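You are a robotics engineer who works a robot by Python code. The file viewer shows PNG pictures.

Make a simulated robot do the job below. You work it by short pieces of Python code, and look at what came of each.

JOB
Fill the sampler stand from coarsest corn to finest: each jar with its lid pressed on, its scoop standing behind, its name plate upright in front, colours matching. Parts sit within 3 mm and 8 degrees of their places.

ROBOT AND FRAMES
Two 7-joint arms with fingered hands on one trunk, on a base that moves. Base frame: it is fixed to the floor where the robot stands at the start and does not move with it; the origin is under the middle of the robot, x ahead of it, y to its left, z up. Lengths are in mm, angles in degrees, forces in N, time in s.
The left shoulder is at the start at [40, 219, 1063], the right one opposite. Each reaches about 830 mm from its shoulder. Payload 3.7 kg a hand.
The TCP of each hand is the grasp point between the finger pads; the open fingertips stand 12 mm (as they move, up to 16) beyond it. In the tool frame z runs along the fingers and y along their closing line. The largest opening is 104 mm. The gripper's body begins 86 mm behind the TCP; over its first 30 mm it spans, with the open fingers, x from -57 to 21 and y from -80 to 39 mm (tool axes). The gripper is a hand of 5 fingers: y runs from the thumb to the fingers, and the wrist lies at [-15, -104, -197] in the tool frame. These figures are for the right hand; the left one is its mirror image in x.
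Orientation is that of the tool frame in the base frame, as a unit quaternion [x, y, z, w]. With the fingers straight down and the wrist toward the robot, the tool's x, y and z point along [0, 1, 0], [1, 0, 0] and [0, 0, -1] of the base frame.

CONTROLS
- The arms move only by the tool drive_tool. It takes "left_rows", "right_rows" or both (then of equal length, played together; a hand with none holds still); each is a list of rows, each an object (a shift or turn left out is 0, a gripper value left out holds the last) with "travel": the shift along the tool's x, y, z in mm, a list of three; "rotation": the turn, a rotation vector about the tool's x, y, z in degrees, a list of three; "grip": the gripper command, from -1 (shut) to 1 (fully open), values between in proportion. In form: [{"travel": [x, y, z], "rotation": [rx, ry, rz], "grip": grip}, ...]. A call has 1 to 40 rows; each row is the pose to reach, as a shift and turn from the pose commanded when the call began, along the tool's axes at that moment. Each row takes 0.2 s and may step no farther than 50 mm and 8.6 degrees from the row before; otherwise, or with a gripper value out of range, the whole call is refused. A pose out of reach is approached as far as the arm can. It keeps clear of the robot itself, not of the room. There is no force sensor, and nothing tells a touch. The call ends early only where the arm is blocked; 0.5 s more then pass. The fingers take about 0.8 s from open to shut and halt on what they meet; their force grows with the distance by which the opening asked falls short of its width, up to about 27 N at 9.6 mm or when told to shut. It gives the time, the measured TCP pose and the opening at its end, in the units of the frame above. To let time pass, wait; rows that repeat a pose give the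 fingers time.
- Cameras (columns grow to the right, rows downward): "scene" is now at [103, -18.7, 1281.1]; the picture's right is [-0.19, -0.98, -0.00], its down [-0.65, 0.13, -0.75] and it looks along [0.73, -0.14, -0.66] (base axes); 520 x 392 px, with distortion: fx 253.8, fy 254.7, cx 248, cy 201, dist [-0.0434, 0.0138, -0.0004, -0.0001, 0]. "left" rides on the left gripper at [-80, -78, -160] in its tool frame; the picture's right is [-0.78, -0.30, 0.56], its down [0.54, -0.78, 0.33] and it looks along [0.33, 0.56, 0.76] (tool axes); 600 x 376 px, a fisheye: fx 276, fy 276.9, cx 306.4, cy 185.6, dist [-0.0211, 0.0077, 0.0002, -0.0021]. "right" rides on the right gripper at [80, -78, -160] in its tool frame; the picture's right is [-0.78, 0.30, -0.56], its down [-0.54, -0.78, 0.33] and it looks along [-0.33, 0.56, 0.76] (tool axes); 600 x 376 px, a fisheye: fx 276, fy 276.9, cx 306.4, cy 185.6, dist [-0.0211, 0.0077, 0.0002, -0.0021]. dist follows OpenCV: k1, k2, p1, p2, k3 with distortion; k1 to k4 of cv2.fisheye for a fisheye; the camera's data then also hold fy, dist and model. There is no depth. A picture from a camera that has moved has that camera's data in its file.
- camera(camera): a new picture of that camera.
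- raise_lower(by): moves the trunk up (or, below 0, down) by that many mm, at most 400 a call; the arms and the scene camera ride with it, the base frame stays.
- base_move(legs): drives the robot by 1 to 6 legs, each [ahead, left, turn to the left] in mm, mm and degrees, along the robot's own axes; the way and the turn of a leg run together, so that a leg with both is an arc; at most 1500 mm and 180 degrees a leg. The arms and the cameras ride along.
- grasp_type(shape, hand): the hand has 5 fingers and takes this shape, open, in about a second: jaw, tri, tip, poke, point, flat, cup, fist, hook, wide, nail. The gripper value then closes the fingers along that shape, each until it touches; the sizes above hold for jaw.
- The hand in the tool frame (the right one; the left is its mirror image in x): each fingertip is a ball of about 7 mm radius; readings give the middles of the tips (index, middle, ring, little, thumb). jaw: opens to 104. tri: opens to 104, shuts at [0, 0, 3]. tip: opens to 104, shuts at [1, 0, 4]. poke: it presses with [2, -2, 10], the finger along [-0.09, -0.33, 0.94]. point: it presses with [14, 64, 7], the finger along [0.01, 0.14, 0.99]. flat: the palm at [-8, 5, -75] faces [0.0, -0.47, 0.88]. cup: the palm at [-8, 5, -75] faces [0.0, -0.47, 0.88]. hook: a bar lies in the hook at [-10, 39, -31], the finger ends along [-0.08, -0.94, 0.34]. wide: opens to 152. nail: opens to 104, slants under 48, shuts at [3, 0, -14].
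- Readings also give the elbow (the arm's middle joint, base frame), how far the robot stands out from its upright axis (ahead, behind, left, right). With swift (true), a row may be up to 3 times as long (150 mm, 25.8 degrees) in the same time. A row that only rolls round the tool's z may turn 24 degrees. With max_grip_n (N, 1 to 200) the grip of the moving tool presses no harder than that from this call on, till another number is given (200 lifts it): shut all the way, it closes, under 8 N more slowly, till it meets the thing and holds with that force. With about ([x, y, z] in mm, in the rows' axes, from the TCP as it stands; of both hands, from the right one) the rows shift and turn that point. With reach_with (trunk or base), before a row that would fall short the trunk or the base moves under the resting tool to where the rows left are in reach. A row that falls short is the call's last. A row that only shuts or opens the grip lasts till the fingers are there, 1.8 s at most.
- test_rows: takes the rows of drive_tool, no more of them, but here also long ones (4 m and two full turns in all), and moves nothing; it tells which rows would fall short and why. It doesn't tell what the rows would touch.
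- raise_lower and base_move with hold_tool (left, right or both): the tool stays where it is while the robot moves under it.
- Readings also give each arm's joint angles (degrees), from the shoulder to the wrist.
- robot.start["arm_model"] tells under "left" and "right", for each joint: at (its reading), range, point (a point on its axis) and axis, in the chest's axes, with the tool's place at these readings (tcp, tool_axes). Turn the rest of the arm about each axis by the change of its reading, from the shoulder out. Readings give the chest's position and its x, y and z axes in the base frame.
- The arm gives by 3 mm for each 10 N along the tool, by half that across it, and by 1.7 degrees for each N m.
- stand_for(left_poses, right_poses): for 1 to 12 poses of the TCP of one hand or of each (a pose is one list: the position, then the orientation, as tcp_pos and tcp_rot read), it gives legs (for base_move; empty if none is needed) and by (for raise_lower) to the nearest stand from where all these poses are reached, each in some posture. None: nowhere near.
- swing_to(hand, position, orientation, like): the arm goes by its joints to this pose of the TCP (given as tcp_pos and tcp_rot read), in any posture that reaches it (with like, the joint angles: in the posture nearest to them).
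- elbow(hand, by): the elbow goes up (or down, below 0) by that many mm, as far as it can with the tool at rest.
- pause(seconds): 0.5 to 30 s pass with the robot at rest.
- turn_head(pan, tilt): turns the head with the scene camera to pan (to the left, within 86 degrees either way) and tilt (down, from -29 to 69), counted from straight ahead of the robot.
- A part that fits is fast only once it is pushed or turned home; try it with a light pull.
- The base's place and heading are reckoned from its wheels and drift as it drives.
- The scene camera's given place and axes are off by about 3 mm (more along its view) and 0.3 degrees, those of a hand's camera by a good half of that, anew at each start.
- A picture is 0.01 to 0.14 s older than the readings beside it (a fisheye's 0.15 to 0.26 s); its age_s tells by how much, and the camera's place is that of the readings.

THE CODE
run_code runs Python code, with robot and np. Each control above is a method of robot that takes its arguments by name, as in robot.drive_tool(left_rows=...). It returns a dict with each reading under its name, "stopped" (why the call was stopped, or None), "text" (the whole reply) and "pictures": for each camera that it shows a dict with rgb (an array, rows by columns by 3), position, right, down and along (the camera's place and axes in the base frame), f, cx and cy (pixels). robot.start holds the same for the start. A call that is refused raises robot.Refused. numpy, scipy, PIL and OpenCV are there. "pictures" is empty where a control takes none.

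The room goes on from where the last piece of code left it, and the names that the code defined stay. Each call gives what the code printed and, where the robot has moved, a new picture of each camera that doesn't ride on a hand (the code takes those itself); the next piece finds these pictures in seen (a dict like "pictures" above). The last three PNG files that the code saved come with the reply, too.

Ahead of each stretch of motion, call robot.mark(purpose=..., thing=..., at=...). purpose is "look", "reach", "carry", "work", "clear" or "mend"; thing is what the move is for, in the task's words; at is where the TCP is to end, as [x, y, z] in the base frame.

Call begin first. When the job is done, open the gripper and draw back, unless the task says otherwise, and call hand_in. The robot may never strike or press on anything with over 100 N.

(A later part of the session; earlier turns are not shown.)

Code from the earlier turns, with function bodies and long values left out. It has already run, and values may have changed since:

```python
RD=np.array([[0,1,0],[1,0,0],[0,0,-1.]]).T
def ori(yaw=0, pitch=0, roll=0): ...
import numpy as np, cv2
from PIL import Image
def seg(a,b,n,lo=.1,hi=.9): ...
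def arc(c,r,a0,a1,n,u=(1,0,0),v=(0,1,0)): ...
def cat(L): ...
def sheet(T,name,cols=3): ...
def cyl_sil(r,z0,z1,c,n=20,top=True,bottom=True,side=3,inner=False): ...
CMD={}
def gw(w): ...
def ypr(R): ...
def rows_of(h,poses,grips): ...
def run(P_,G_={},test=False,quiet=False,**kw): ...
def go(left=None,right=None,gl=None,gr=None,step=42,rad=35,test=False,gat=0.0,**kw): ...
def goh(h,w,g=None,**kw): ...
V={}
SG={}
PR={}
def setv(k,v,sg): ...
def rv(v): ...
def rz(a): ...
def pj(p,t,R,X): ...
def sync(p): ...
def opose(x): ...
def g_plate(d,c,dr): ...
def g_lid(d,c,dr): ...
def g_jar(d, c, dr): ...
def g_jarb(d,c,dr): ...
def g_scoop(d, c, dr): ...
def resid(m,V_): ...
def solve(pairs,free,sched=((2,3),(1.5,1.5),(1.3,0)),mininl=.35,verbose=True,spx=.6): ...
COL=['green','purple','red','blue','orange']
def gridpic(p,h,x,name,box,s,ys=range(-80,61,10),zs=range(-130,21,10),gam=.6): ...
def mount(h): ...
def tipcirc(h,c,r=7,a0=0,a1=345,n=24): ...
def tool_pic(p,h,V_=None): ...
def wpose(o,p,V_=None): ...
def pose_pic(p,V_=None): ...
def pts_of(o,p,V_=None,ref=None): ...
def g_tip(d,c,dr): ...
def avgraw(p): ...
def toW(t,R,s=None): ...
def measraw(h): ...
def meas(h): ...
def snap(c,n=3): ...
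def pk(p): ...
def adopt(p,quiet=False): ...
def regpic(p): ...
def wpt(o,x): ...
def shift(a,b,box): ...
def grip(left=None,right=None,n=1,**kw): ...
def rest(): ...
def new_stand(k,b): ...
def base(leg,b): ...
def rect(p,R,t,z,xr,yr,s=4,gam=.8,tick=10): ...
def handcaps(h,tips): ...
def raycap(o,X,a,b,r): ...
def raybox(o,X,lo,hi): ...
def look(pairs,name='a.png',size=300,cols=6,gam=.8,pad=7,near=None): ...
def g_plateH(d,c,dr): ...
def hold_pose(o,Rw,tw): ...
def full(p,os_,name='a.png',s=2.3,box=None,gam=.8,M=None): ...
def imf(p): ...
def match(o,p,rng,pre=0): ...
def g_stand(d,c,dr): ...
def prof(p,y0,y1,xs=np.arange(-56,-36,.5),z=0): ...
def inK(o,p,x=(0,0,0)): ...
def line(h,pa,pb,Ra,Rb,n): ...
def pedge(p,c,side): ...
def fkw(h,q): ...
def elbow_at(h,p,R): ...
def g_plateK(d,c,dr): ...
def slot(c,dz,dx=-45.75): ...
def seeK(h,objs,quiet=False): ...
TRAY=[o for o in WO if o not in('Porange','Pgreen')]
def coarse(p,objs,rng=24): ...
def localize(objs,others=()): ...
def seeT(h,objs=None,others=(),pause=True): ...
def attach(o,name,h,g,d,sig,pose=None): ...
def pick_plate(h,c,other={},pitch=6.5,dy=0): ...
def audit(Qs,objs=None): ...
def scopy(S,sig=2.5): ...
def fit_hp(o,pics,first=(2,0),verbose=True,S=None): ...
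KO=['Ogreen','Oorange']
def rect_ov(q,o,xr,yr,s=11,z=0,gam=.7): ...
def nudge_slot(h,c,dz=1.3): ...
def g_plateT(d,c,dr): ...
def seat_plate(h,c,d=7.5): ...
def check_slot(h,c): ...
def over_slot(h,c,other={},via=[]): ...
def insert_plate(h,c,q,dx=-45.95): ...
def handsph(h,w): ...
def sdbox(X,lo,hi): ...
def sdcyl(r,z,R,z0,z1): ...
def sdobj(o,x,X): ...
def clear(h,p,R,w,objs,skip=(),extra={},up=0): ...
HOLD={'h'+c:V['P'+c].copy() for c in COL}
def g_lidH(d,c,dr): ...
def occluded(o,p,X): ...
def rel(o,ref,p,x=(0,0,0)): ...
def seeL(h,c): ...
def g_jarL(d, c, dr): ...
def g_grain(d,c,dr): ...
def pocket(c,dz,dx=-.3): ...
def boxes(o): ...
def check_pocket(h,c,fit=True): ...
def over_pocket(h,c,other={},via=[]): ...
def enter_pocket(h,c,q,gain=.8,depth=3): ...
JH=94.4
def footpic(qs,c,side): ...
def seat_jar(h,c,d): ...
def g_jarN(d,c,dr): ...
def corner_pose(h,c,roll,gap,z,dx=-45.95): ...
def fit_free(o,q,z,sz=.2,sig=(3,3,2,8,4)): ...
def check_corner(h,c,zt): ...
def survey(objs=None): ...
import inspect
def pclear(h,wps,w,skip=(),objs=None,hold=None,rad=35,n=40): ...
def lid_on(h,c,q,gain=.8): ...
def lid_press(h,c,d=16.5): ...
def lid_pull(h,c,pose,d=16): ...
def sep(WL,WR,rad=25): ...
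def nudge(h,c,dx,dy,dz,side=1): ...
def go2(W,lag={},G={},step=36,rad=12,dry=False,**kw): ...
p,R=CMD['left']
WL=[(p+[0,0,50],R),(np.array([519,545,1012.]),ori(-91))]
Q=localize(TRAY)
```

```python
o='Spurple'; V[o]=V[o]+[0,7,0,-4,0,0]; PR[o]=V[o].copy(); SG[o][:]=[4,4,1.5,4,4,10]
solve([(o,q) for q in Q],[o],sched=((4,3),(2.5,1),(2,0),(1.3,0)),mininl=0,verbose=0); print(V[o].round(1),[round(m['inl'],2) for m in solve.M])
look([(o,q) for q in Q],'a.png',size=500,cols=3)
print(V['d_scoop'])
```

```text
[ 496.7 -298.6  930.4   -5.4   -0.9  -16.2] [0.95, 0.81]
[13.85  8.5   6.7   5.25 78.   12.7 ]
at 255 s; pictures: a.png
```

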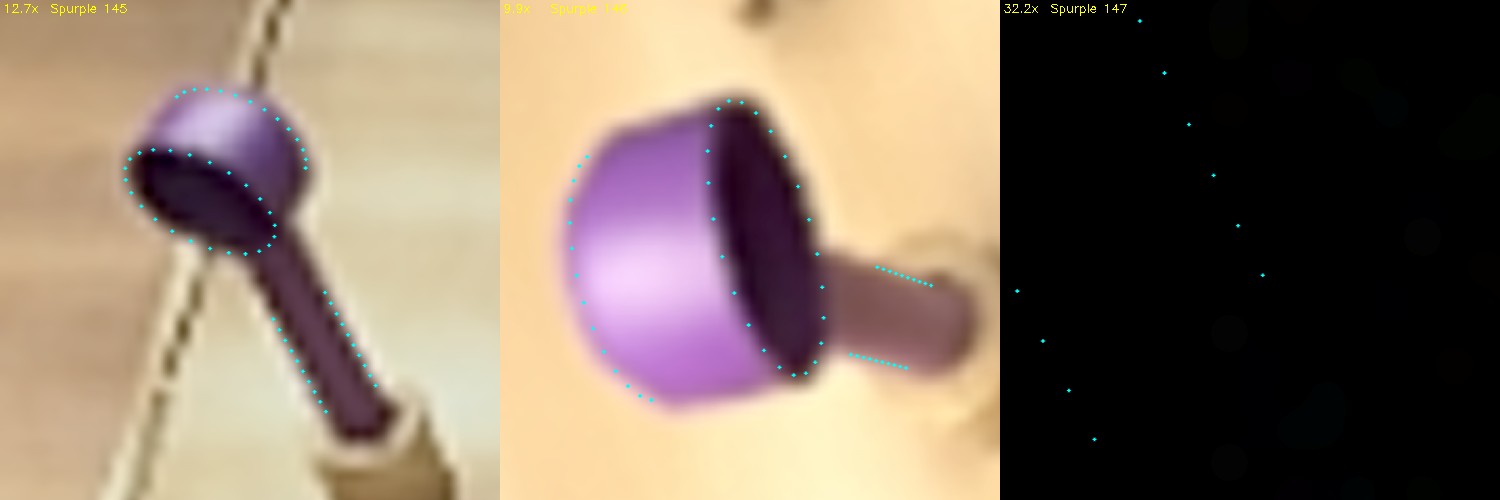

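```python
def scoop_grasp(c,h,up=0):
    Rs,ts=opose(V['S'+c]); R=Rs@ori(-90 if h=='left' else 90); return ts+Rs@[-.9,0,2.5+up],R
pS,RS=scoop_grasp('purple','left'); print(pS,ypr(RS),elbow_at('left',pS,RS))
RR=ori(56); pR=np.r_[V['Lblue'][:2],842.6]-.5*RR[:,1]
WR=[(np.array([545,-590,990.]),ori(35)),(pR+[0,-4,75],RR),(pR+[0,0,26],RR)]
WL=[scoop_grasp('purple','left',55),scoop_grasp('purple','left',28)]
print(CMD['right'][0],CMD['left'][0],elbow_at('right',pR,RR),elbow_at('right',np.r_[V['Jblue'][:2],925],RR))
print(pclear('left',WL,40,('Spurple',)),pclear('right',WR,54,('Lblue',)),clear('right',np.r_[V['Jblue'][:2],925],RR,43,TRAY,('Jblue',),HOLD,up=60))
print(go2({'left':WL,'right':WR},dry=True,rad=30))
```

```text
[ 495.77 -298.08  932.81] [-106.28    4.97    2.34] (array([ 73.,  49., -67.,  82., 117., -84., -74.]), np.float64(0.0), array([ 280.,  -45., 1085.]))
[ 511.37 -699.25 1020.17] [ 492.31 -274.03 1010.88] (array([ 64.,  27., -70.,  86.,  69., -58.,  -5.]), np.float64(0.0), array([ 305., -838., 1022.])) (array([ 60.,  71., -60., 127.,  86., -59.,  -5.]), np.float64(0.0), array([ 147., -999., 1093.]))
(98.3, 'cpurple', np.float64(1.0)) (28.3, 'hpurple', np.float64(1.0)) (61.7, 'Sred')
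(11, (369, 237), 236, 'every row is in reach\n')
at 255 s; pictures: scene
```

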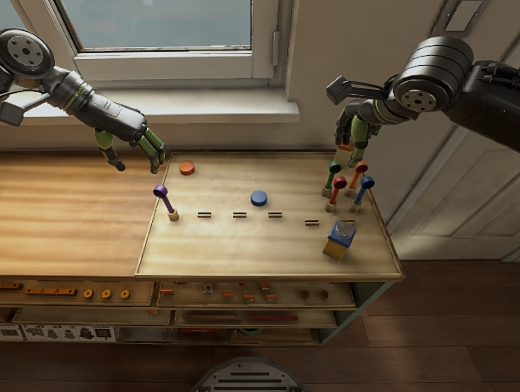

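```python
robot.mark(purpose='reach',thing='blue lid and purple scoop',at=pR.tolist())
go(left=WL,right=WR,gl=gw(39),gr=gw(53),step=38,rad=30)
qL=seeT('left',[o for o in TRAY if o!='Spurple'],others=['Spurple']); qR=seeT('right',pause=False)
qs=snap('scene'); qs['objs']=list(TRAY); qs['sib']={'left':qL,'right':qR}; solve([(o,qs) for o in TRAY if o!='Spurple'],[pk(qs)],verbose=0)
o='Spurple'; PR[o]=V[o].copy(); SG[o][:]=[2,2,1,2,2,5]
solve([(o,q) for q in (qL,qs,Q[0],Q[1])],[o],sched=((2.5,1),(2,0),(1.3,0)),mininl=0,verbose=0); print(V[o].round(1),[round(m['inl'],2) for m in solve.M])
adopt(qL); adopt(qR); print(audit([qR],['Lblue','Jblue']))
full(qL,TRAY,'a.png',box=(240,130,420,330),s=5); full(qR,TRAY,'b.png',s=2)
```

```text
left tcp [ 497.  -295.1  958.2] ypr [-106.     5.     2.2] err [ 1.7  0.4 -2.5] [-0.   0.1  0.3] w 40.2 q [90, 51, -90, 83, 130, -76, -78] t 257.8
right tcp [ 546.4 -526.8  868.6] ypr [56.  -0.   0.1] err [-0.3 -1.3  0. ] [0.  0.1 0. ] w 53.4 q [75, 30, -83, 88, 78, -52, -1] t 257.8
  pairs 5 inl 0.76 pic corr [-0.9 -0.1 -0.3  0.  -0.  -0. ]
  pairs 3 inl 0.84 pic corr [ 0.3 -0.7  1.  -0.1  0.  -0. ]
[ 497.2 -298.8  930.    -5.2   -0.5  -16.5] [0.78, 0.96, 0.97, 0.69]
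left true tcp [ 496.9 -295.   960.2] ypr [-106.     5.1    2.2] vs cmd [ 1.5  0.4 -0.5] [-0.1  0.2  0.2]
right true tcp [ 547.9 -526.1  868.6] ypr [56.  -0.1  0.1] vs cmd [ 1.2 -0.7  0. ] [-0.   0.1 -0. ]
{'Lblue': 0.98, 'Jblue': None}
at 258 s; pictures: scene, a.png, b.png
```

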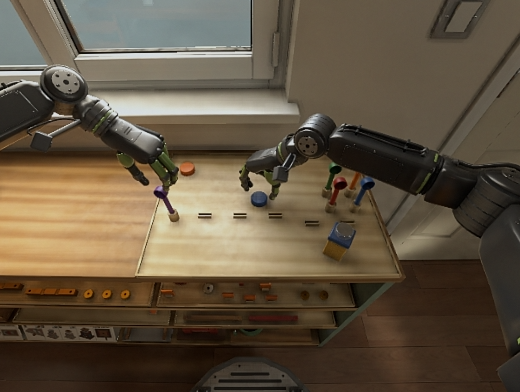

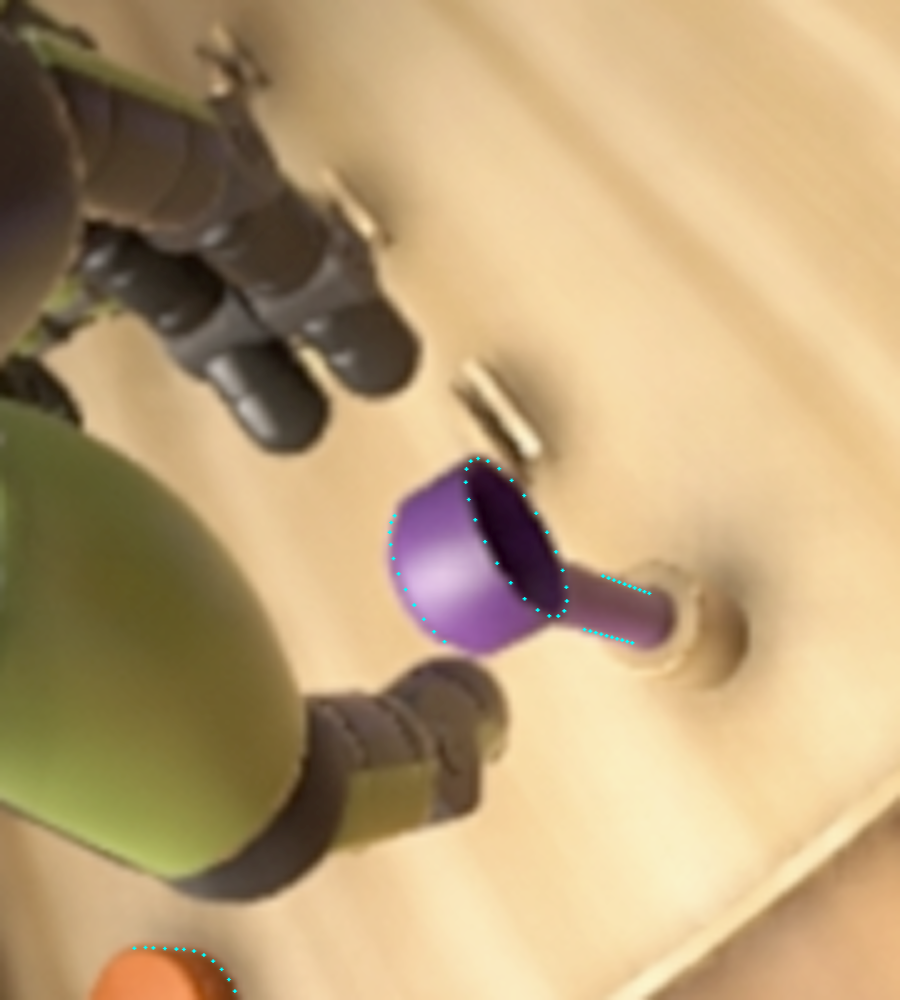

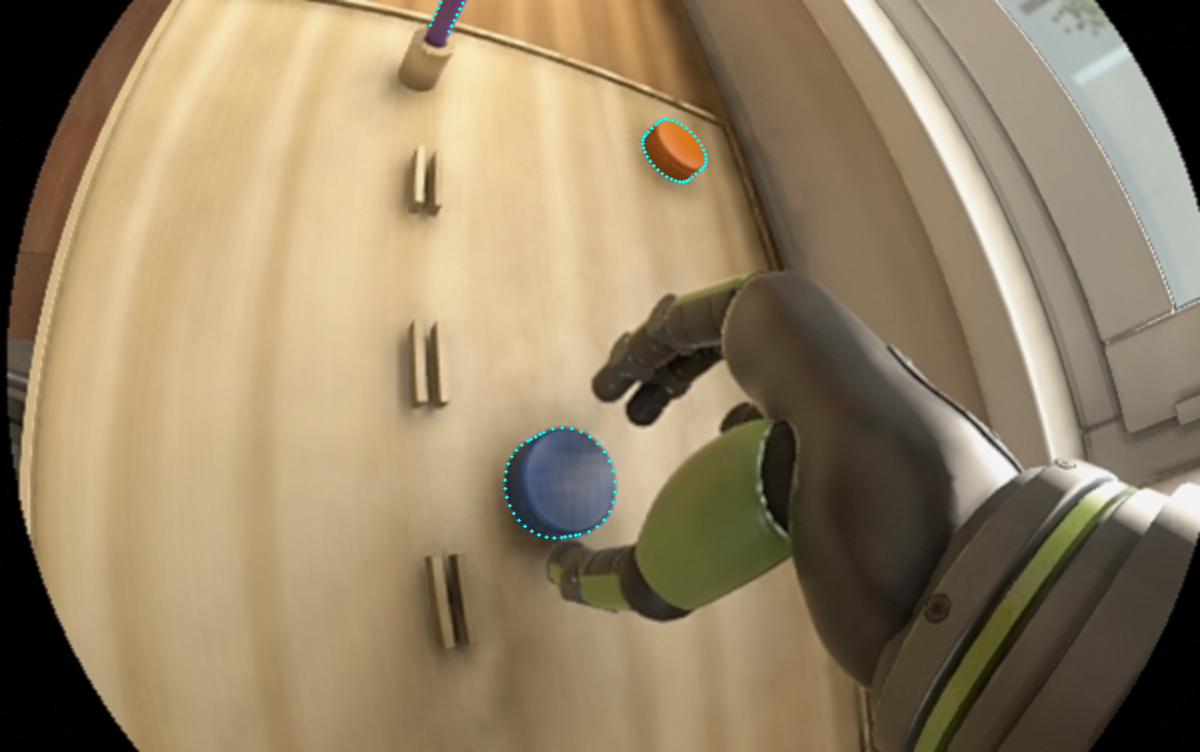

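```python
pS,RS=scoop_grasp('purple','left')
run({'left':[scoop_grasp('purple','left',u) for u in (15,4,0)],'right':[(pR+[0,0,14],RR),(pR+[0,0,4],RR),(pR,RR)]})
grip(right=-1,max_grip_n=25)
attach('Lblue','HLblue','right',g_lidH,'d_lid',[.8,.8,.7,1,1.2,0])
grip(left=-1,max_grip_n=10)
qL=seeT('left',[o for o in TRAY if o!='Spurple'],others=['Spurple']); t_,R_=tool_pic(qL,'left'); print((t_-pS).round(1))
full(qL,TRAY,'a.png',box=(260,160,400,300),s=7)
```

```text
left tcp [ 497.6 -297.3  932. ] ypr [-106.8    4.6    2.1] err [ 1.3  1.1 -0.5] [ 0.2 -0.2 -0.2] w 40.2 q [87, 51, -90, 83, 129, -75, -80] t 259.5
right tcp [ 544.7 -524.3  843.8] ypr [56.   0.2 -0.2] err [-2.   1.2  1.2] [ 0.  -0.3  0. ] w 53.4 q [73, 29, -84, 87, 75, -49, -1] t 259.5
right tcp [ 544.6 -524.5  844.1] ypr [56.   0.2 -0.2] err [-2.1  1.   1.5] [ 0.  -0.3  0. ] w 35.8 q [73, 29, -84, 87, 76, -49, -1] t 260.6
  tips right [[9.7, 22.1, 3.8], [-9.0, 22.2, 4.0], [-0.8, -27.7, 2.6]]
left tcp [ 497.1 -299.7  932.3] ypr [-106.8    4.6    2.1] err [ 0.8 -1.3 -0.2] [ 0.2 -0.2 -0.2] w 21.0 q [87, 51, -90, 83, 129, -75, -80] t 262.1
  tips left [[-9.2, 18.9, 4.7], [9.0, 18.1, 3.9], [0.2, -20.0, 2.9]]
  pairs 5 inl 0.68 pic corr [-0.3  0.1 -0.6  0.1  0.  -0.1]
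[0.3 0.  0.4]
at 263 s; pictures: scene, a.png
```

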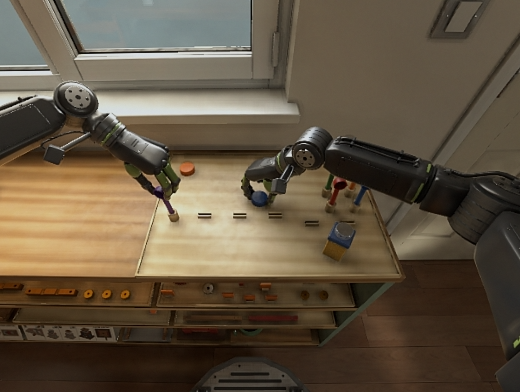

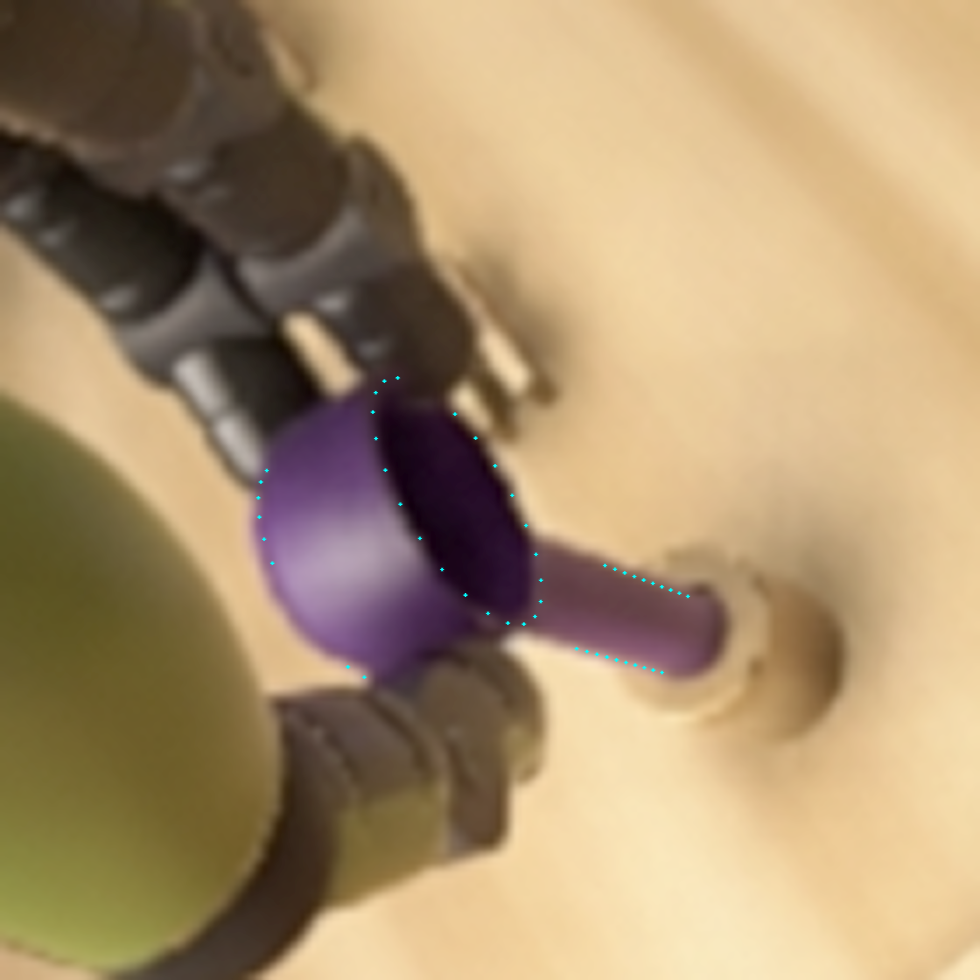

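```python
adopt(qL,True); Rs=opose(V['Spurple'])[0]
attach('Spurple','HSpurple','left',g_scoop,'d_scoop',[1,1,1,2,2,3]); print(V['HSpurple'].round(1))
p,R=CMD['left']; HOLD.pop('cpurple')
WL=[(p+Rs@[0,0,42],R),(np.array([515,-225,1055.]),ori(-92))]
pJR=np.r_[V['Jblue'][:2],V['Jblue'][2]+19]-RR@RD.T@np.r_[V['HLblue'][:2],0]
WR=[(pR+[-8,-8,70],RR),(pJR+[22,22,32],RR),(pJR,RR)]
print(pclear('right',WR,43,('Jblue',),rad=25))
print(go2({'left':WL,'right':WR},dry=True,rad=12,step=30))
```

```text
[ 0.1  0.6 -2.9  0.  -0.1 90.1]
(18.2, 'hpurple', np.float64(0.0))
(12, (370, 235), 235, 'every row is in reach\n')
at 263 s; pictures: scene
```

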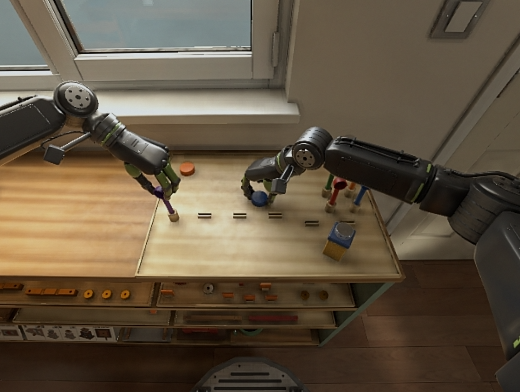

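```python
robot.mark(purpose='carry',thing='blue lid and purple scoop',at=pJR.tolist())
go(left=WL,right=WR,rad=14,step=30)
qR=seeL('right','blue'); adopt(qR)
qL=seeT('left',others=['HSpurple'],pause=False); adopt(qL)
full(qL,['HSpurple'],'b.png',box=(260,160,400,300),s=7)
```

```text
left tcp [ 514.2 -225.9 1052.7] ypr [-92.2   0.1   0.2] err [-0.8 -0.9 -2.3] [-0.1 -0.2 -0.2] w 22.1 q [103, 55, -90, 77, 128, -87, -65] t 266.1
right tcp [ 386.9 -688.5  939.4] ypr [56.   0.2 -0.2] err [-1.5 -0.1 -0.7] [ 0.  -0.3  0. ] w 32.1 q [76, 73, -76, 128, 90, -56, -4] t 266.1
  pairs 2 inl 0.98 pic corr [ 0.6 -0.4  0.8 -0.1  0.   0. ]
follow [-1.2 -0.2 -0.5] in hand [ -0.   -0.7   2.6  -1.   -1.5 -58. ] rel [-0.44 -0.87  6.52] [ 0.6 -2.   0. ] jar inl {'Jblue': 0.96}
right true tcp [ 387.2 -688.6  939.7] ypr [55.9  0.1 -0.3] vs cmd [-1.2 -0.2 -0.5] [-0.1 -0.3 -0.1]
  pairs 6 inl 0.64 pic corr [ 0.  -0.  -0.3  0.  -0.1  0.1]
left true tcp [ 514.3 -226.  1054.1] ypr [-92.2   0.1   0.4] vs cmd [-0.7 -1.  -0.9] [-0.1 -0.4 -0.2]
at 267 s; pictures: scene, a.png, b.png
```

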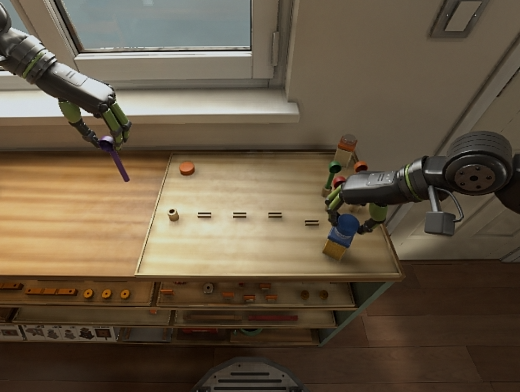

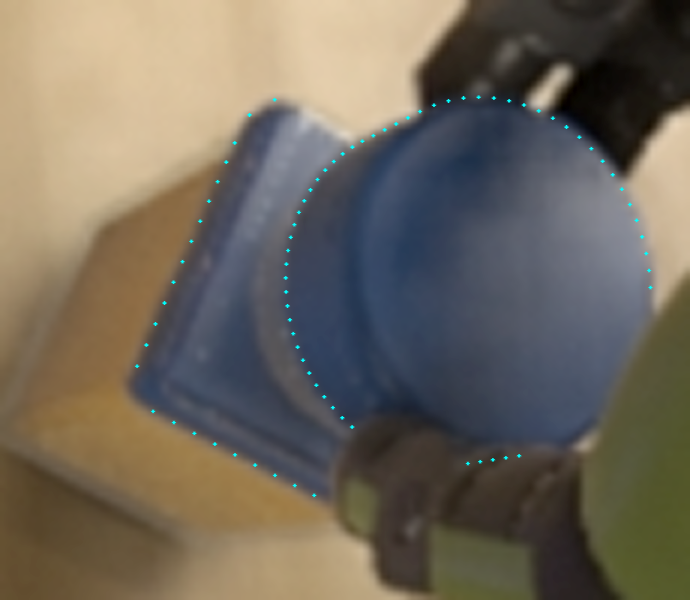

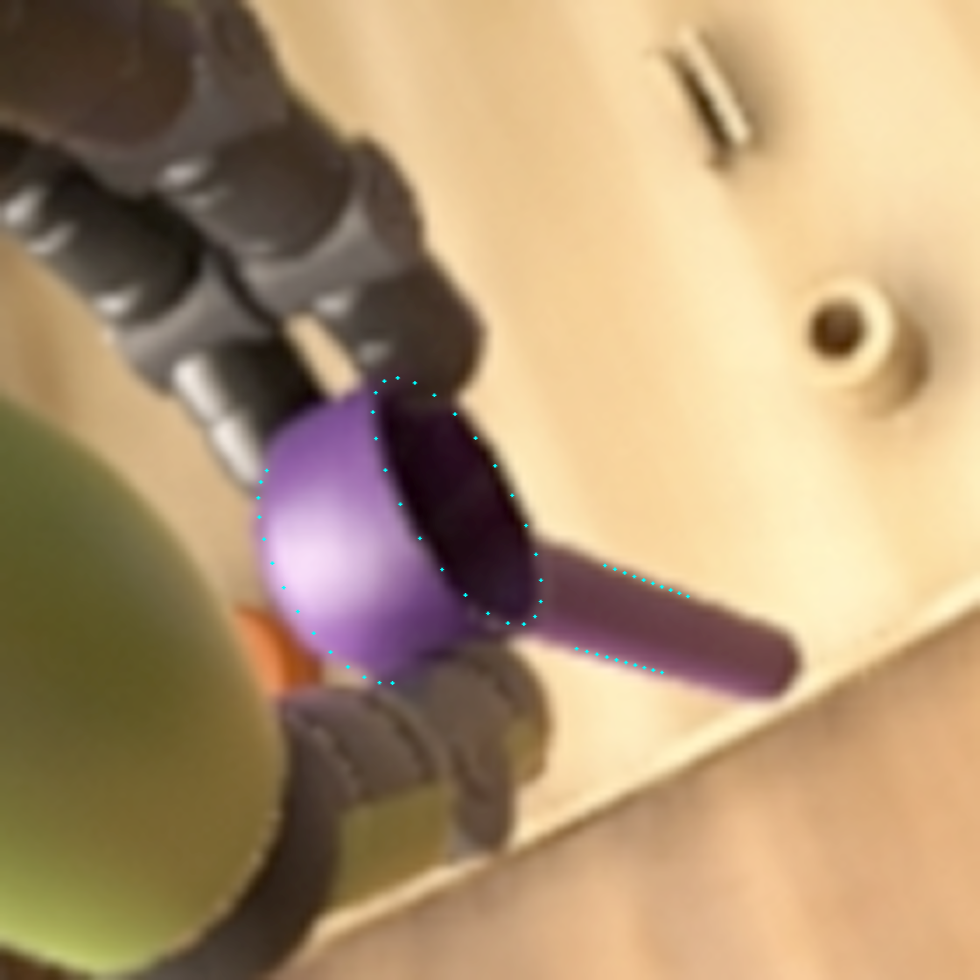

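```python
qS=qL; qR=lid_on('right','blue',qR,gain=.6)
```

```text
pairs 2 inl 0.98 pic corr [ 0.9 -0.5  0.8 -0.1  0.   0. ]
follow [ 0.1  0.4 -0.8] in hand [  0.1  -0.7   2.6  -0.9  -1.8 -58. ] rel [ 0.06  0.23 -5.86] [ 0.9 -2.1  0. ] jar inl {'Jblue': 0.95}
at 268 s; pictures: scene, a.png
```

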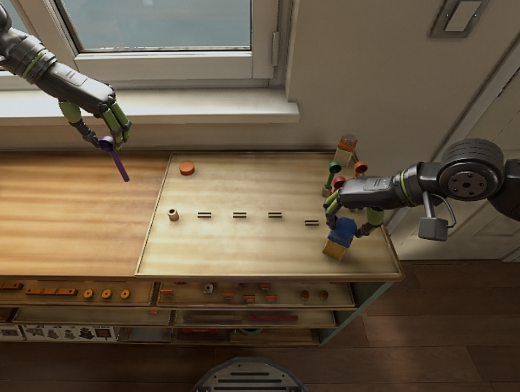

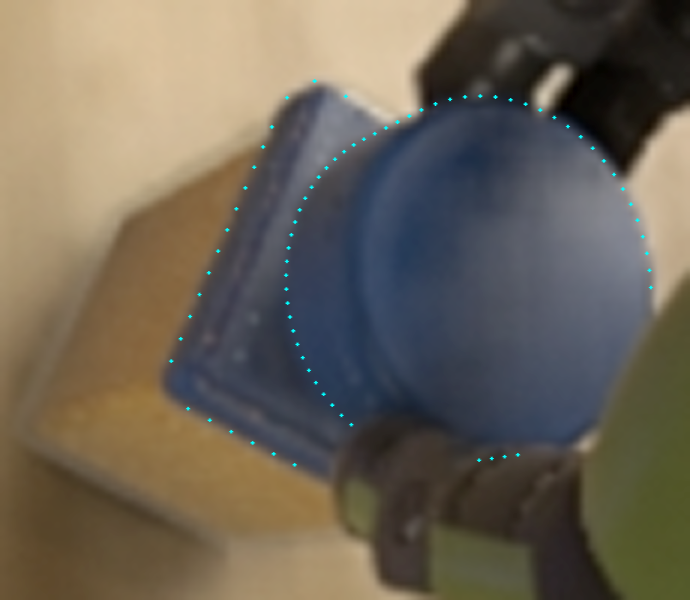

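```python
qR=lid_press('right','blue',16); POSE_B=tool_pic(qR,'right')
```

```text
pairs 2 inl 0.97 pic corr [ 0.5 -0.2  0.3 -0.   0.   0. ]
follow [-0.   1.3  9.4] in hand [  0.4  -1.4   3.   -0.9  -1.9 -58. ] rel [  0.77   1.07 -11.2 ] [ 1.2 -2.6  0. ] jar inl {'Jblue': 0.95}
at 270 s; pictures: scene, a.png
```

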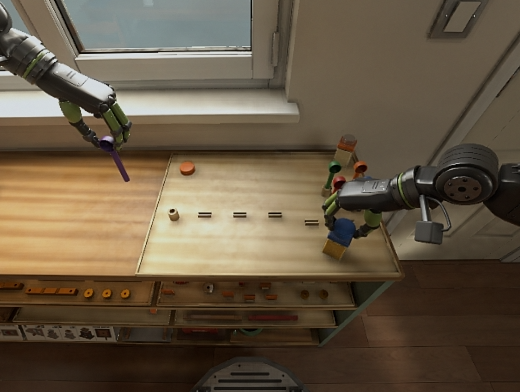

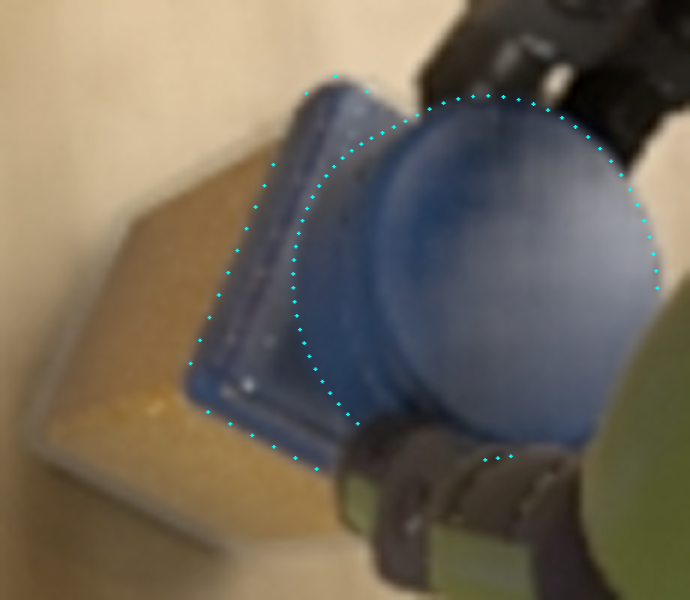

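```python
qR=lid_pull('right','blue',POSE_B,17)
def hang(o,q):
    h=q['cam']; qs=snap('scene'); qs['objs']=list(TRAY)+[o]; qs['sib']={h:q,('left' if h=='right' else 'right'):snap('left' if h=='right' else 'right')}
    solve([(o_,qs) for o_ in TRAY],[pk(qs)],verbose=0); v1=V[o].copy()
    for z0 in (-6,0):
        V[o]=v1.copy(); V[o][2]+=z0; PR[o]=V[o].copy(); SG[o][:]=[2,2,5,2,2,2]
        solve([(o,q),(o,qs)],[o],sched=((2.5,0),(2,0),(1.3,0)),mininl=0,verbose=0); print(z0,V[o].round(1),[round(m['inl'],2) for m in solve.M])
    look([(o,qs)],'b.png',size=500,cols=1)
hang('HJblue',qR)
```

```text
pairs 1 inl 1.00 pic corr [ 0.5  0.4 -0.1 -0.   0.1  0. ]
hand rose [-1.1 -1.2  7.6] jar in hand [ -0.3  -1.7  -0.4   0.6   0.5 -89.5] -> [ -0.2  -1.    0.2   0.1  -0.3 -88.6] inl 0.8817204301075269
-6 [ -0.   -1.    0.5   0.1  -0.2 -89. ] [0.95, 0.83]
0 [ -0.1  -1.    0.6   0.1  -0.3 -89. ] [0.95, 0.83]
at 271 s; pictures: scene, a.png, b.png
```

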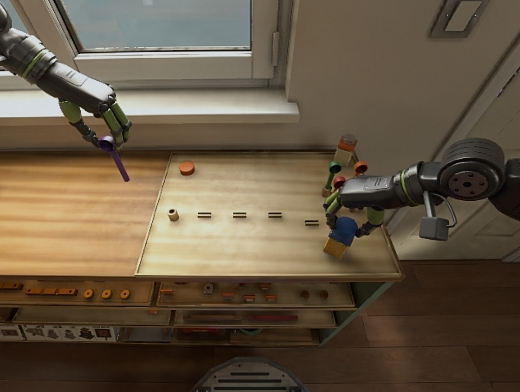

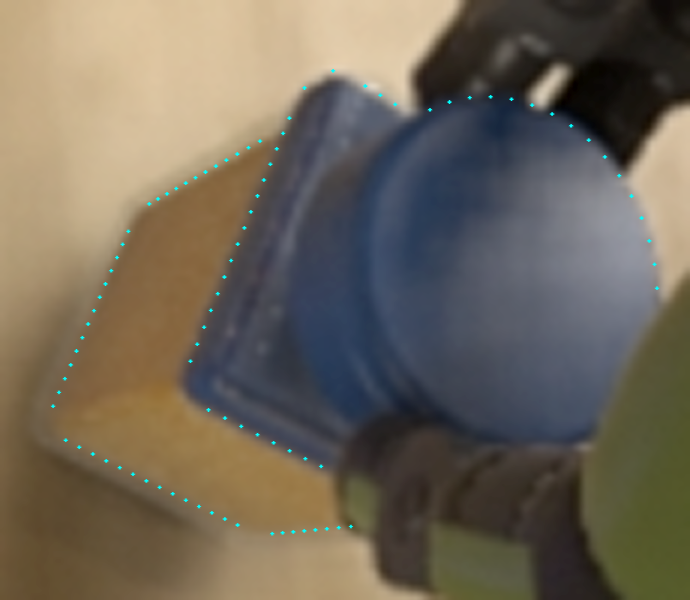

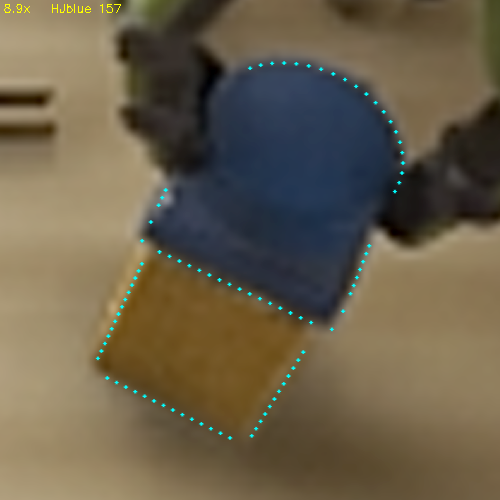

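```python
V['HJblue'][5]+=90; PR['HJblue']=V['HJblue'].copy(); adopt(qR,True); p,R=CMD['right']
WR=[(p+[0,0,35],ori(52)),(np.array([440,-650,1010.]),ori(15))]
print(pclear('right',WR,43,rad=25))
robot.mark(purpose='carry',thing='blue jar and purple scoop',at=[465,175,1010])
go(right=WR,rad=25,step=36)
base([-4,825,0],[560,420,0])
Q=localize(['K'],KO+['HJblue','HSpurple'])
full(Q[0],['K']+KO,'a.png',s=2.3)
```

```text
(65.5, 'Sred', np.float64(0.0))
right tcp [ 441.1 -646.9 1010.2] ypr [15.3  0.1  0.4] err [1.1 3.1 0.2] [ 0.4 -0.   0.3] w 32.3 q [89, 55, -76, 128, 67, -80, 56] t 273.5
[32.4, 332.8, -1.4] 278.7
coarse [ 4. 12. -2. -1.] s10 [ 9.  -2.3 -0.4] pairs 3 inl 0.97 [[-0.4, -0.2, 0.8, -0.1, -0.1, 0.1], [0.4, 0.3, -0.3, -0.0, 0.1, -0.0], [0.7, 0.8, -0.5, -0.0, -0.1, -0.0]]
at 279 s; pictures: scene, a.png
```

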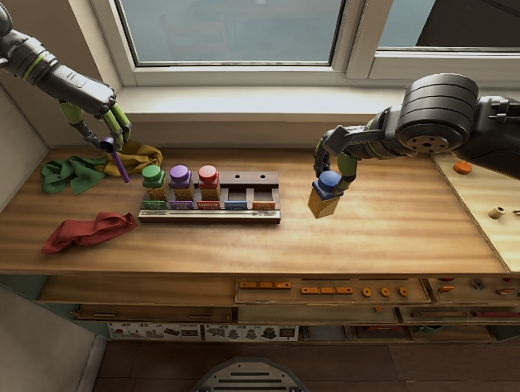

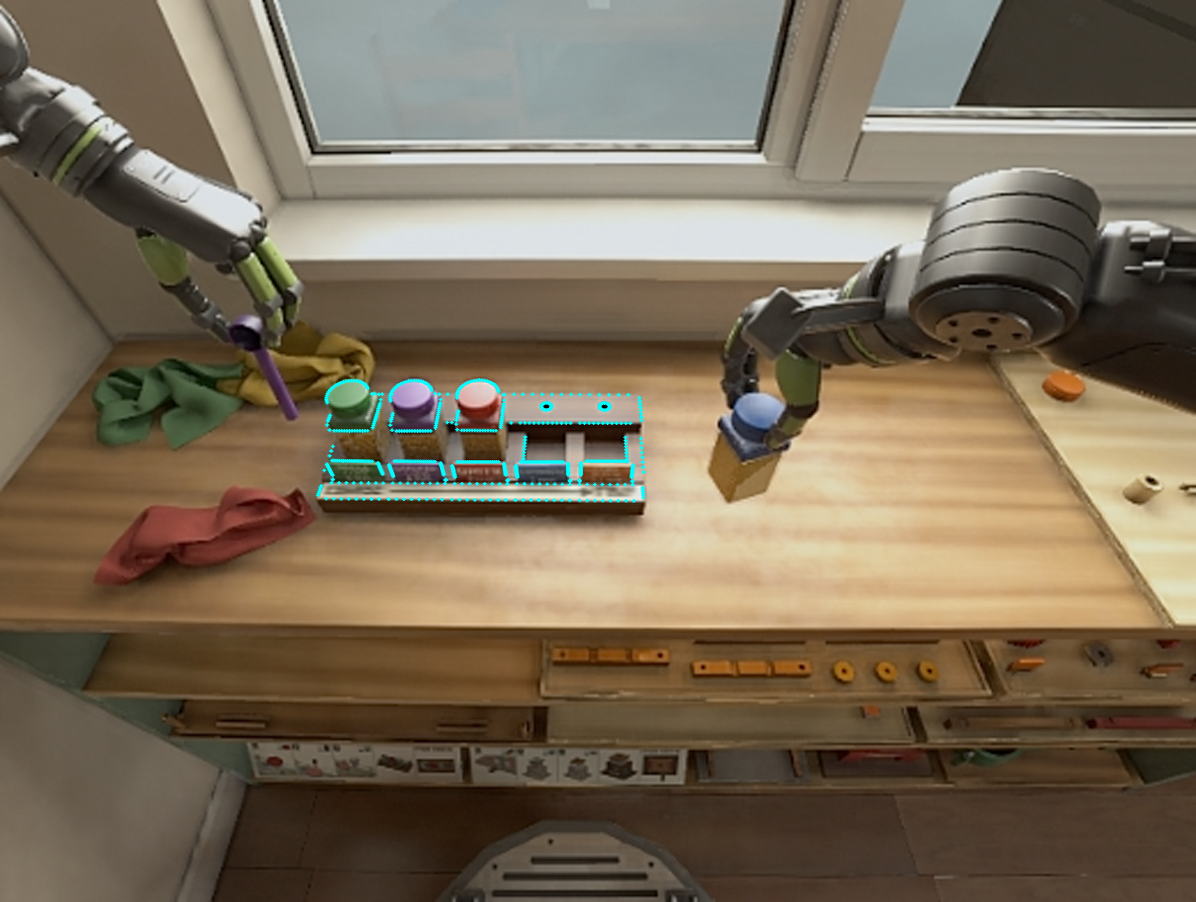

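```python
o='HJblue'; PR[o]=V[o].copy(); SG[o][:]=[1,1,1,1.5,1.5,1.5]
solve([(o,Q[2]),(o,Q[0])],[o],sched=((2.5,0),(2,0),(1.3,0)),mininl=0,verbose=0); print(o,V[o].round(1),[round(m['inl'],2) for m in solve.M])
print(CMD['left'][0],CMD['right'][0]); QS=Q
q=over_pocket('right','blue'); y0=-68; sheet([rect_ov(q,o,(-45,45),(y0-50,y0+50),s=8)],'a.png',1); footpic([q],'blue',1)
```

```text
HJblue [ 0.1 -1.1  0.8  0.1  0.   0.9] [0.85, 1.0]
[ 539.78  591.79 1054.23] [ 469.28  168.39 1008.78]
right tcp [573.4 354.5 951.7] ypr [-3.   0.2  0.1] err [-0.8  2.3  1.7] [ 0.2 -0.1  0.3] w 32.2 q [86, 11, -86, 91, 50, -88, 81] t 281.6
  K inl 0.58 pic corr [-0.6  0.1 -2.2 -0.1 -0.1 -0.1]
right true tcp [572.5 354.5 952.1] ypr [-2.9  0.2 -0.1] vs cmd [-1.7  2.4  2.1] [ 0.  -0.   0.3]
[-0.1 -1.2  1.   1.   0.1  0.9] foot err [-3.9  3.8  8.3] [1.  0.  0.3]
at 282 s; pictures: scene, a.png, b.png
```

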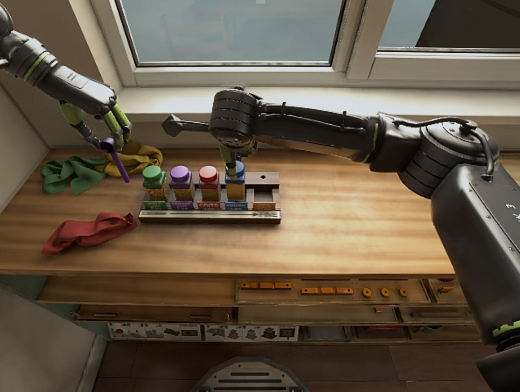

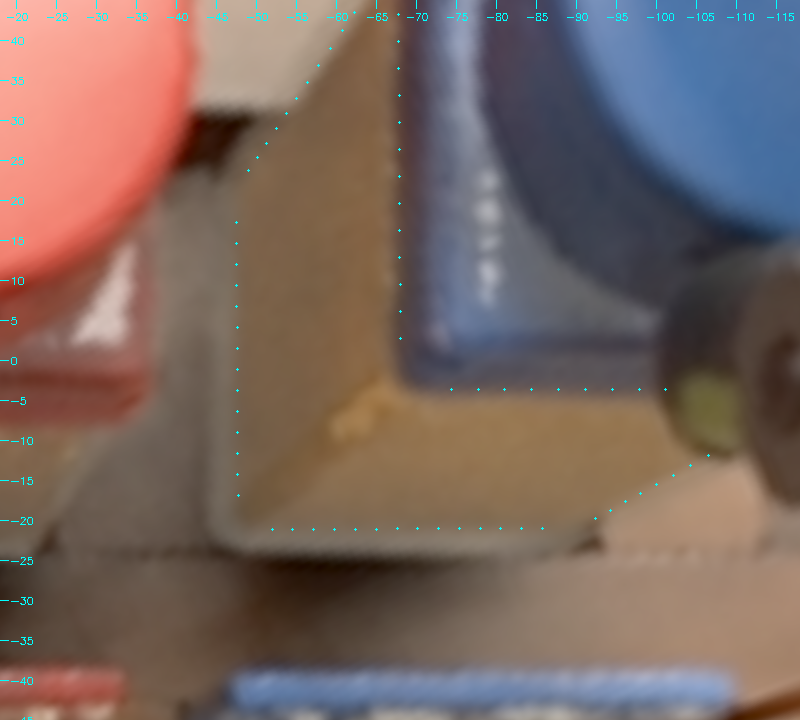

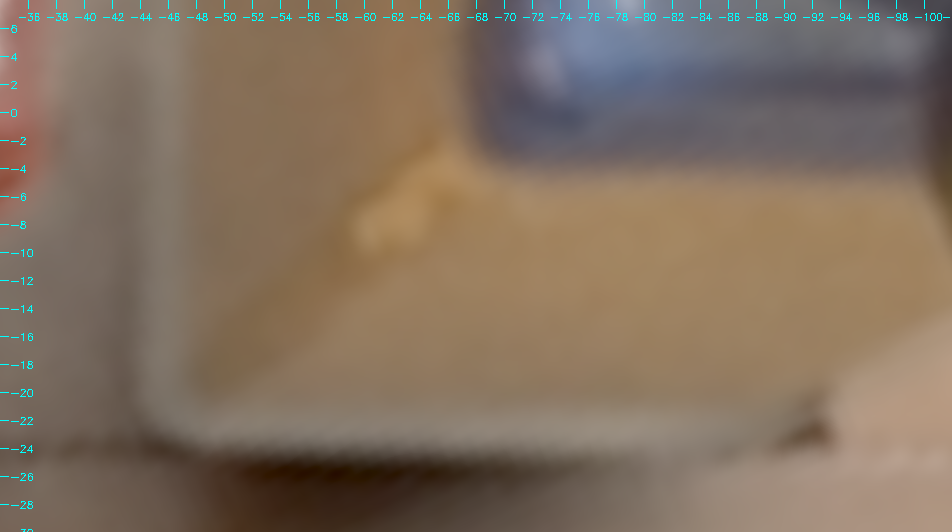

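```python
q=nudge('right','blue',3.1,-2.8,-6.0)
```

```text
K inl 0.61 pic corr [-0.2  0.6 -1.9 -0.1 -0.  -0.1]
follow [-0.4 -1.7 -0.9] foot [-1.4 -0.9  1.4]
at 284 s; pictures: scene, b.png
```

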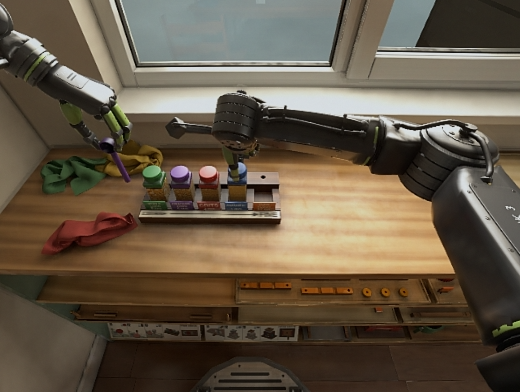

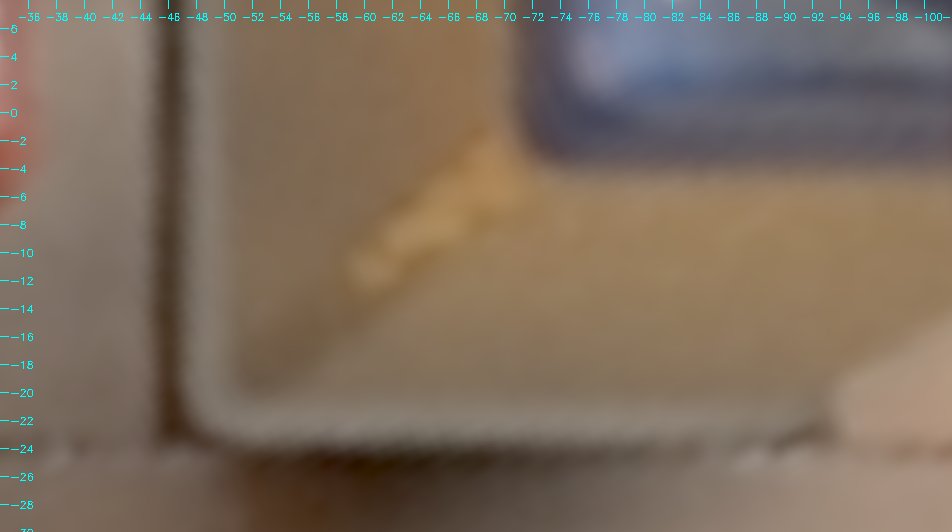

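```python
def nudge(h,c,dx,dy,dz,side=1):
    Rk,tk=opose(V['K']); p,R=CMD[h]; d=Rk@[dx,dy,0]
    run({h:[(p+d+[0,0,dz*.1],R),(p+d+[0,0,dz*.55],R),(p+d+[0,0,dz],R)]},quiet=True)
    o='HJ'+c; q=seeK(h,KO+[o]); y0=(2-COL.index(c))*68.
    print('follow',(tool_pic(q,h)[0]-CMD[h][0]).round(1),'foot',(inK(o,q,(0,0,-JH))[0]-[-.2,y0,0]).round(1)); footpic([q],c,side); return q
q=nudge('right','blue',.7,.7,-5.5)
```

```text
K inl 0.54 pic corr [ 0.1  0.1 -2.5 -0.  -0.1 -0.1]
follow [ 0.3 -1.5 -1.4] foot [-0.2  0.  -4.6]
at 286 s; pictures: scene, b.png
```

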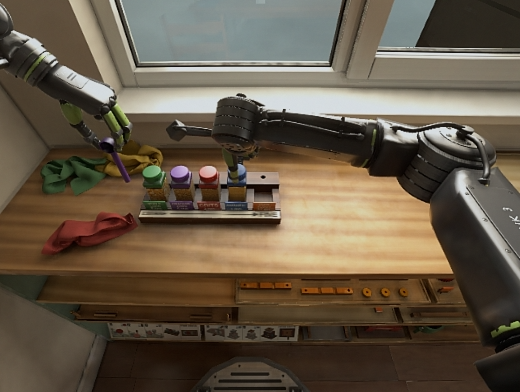

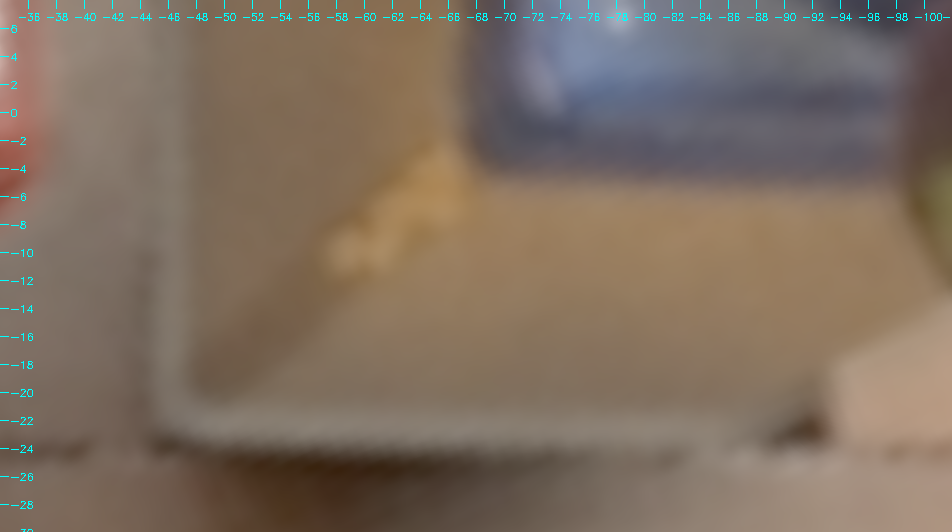

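```python
seat_jar('right','blue',9.6)
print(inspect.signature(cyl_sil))
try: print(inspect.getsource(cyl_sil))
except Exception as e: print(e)
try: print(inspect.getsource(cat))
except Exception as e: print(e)
o='HSpurple'; PR[o]=V[o].copy(); SG[o][:]=[1,1,1,2,2,3]
solve([(o,QS[0]),(o,QS[1]),(o,qS)],[o],sched=((2.5,0),(2,0),(1.3,0)),mininl=0,verbose=0); print(V[o].round(1),[round(m['inl'],2) for m in solve.M])
def scoop_ov(q,o,s=14,L=102,r=5.1,half=None):
    R,t=wpose(o,q); a=np.linspace(0,2*np.pi,24); X=np.c_[r*np.cos(a),r*np.sin(a),np.full(24,-L)]@R.T+t
    uv=pj(q,*pose_pic(q),X); u0=pj(q,*pose_pic(q),t[None])[0]; lo=np.minimum(uv.min(0),u0)-22; hi=np.maximum(uv.max(0),u0)+14
    box=(int(lo[0]),int(lo[1]),int(hi[0]),int(hi[1])); s=700/max(hi-lo); im=full(q,[o],None,s=s,box=box)
    for u in uv: cv2.circle(im,tuple(int(v*8) for v in (u-box[:2]+.5)*s-.5),10,(255,255,0),-1,cv2.LINE_AA,3)
    return im
sheet([scoop_ov(QS[0],o),scoop_ov(QS[1],o)],'a.png',2)
```

```text
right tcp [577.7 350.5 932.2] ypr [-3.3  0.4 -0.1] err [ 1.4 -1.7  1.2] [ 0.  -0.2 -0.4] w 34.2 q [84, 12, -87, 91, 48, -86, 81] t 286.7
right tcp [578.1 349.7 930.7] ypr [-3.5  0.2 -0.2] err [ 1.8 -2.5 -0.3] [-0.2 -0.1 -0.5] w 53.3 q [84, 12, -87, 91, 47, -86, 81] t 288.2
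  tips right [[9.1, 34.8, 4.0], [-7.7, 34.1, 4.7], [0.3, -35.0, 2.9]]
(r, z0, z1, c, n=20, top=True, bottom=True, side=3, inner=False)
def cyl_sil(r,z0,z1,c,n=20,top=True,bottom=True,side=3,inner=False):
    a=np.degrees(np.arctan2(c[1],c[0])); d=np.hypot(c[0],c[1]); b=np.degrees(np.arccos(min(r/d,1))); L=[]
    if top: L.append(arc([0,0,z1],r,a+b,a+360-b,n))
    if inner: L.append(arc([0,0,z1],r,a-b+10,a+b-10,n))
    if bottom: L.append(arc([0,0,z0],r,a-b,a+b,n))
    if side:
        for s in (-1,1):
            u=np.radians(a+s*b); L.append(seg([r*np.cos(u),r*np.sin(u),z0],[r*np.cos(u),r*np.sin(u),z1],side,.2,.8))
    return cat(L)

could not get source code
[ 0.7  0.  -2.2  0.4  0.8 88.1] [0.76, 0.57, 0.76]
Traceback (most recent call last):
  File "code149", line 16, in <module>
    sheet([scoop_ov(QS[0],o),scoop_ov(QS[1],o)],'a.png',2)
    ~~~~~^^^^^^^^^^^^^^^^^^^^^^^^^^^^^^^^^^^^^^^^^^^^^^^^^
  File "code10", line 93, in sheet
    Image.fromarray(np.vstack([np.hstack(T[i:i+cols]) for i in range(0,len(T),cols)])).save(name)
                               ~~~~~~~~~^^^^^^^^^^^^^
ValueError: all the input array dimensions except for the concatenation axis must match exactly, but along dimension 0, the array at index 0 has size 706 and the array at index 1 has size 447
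at 288 s; pictures: scene
```

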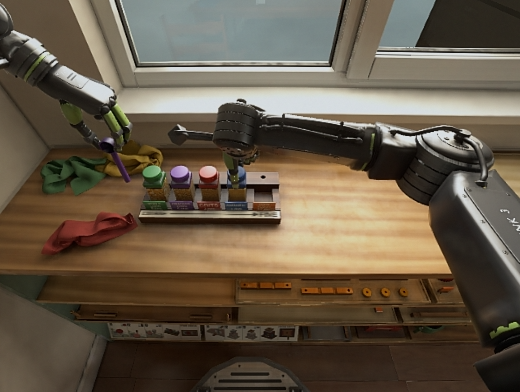

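```python
def pads(T,name):
    H=max(t.shape[0] for t in T); Image.fromarray(np.hstack([np.pad(t,((0,H-t.shape[0]),(0,4),(0,0))) for t in T])).save(name)
pads([scoop_ov(QS[0],o),scoop_ov(QS[1],o)],'a.png')
import dis
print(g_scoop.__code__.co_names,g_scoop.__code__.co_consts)
X=pts_of(o,QS[1]); print([x.shape for x in X if hasattr(x,'shape')])
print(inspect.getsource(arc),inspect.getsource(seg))
```

```text
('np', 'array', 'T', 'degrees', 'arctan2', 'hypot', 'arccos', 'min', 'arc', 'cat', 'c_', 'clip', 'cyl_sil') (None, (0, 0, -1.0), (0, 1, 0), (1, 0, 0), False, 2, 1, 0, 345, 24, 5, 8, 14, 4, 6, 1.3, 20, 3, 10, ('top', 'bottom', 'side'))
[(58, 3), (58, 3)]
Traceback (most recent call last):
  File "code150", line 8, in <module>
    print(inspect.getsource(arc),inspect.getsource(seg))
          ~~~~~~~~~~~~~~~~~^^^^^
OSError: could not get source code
at 288 s; pictures: a.png
```

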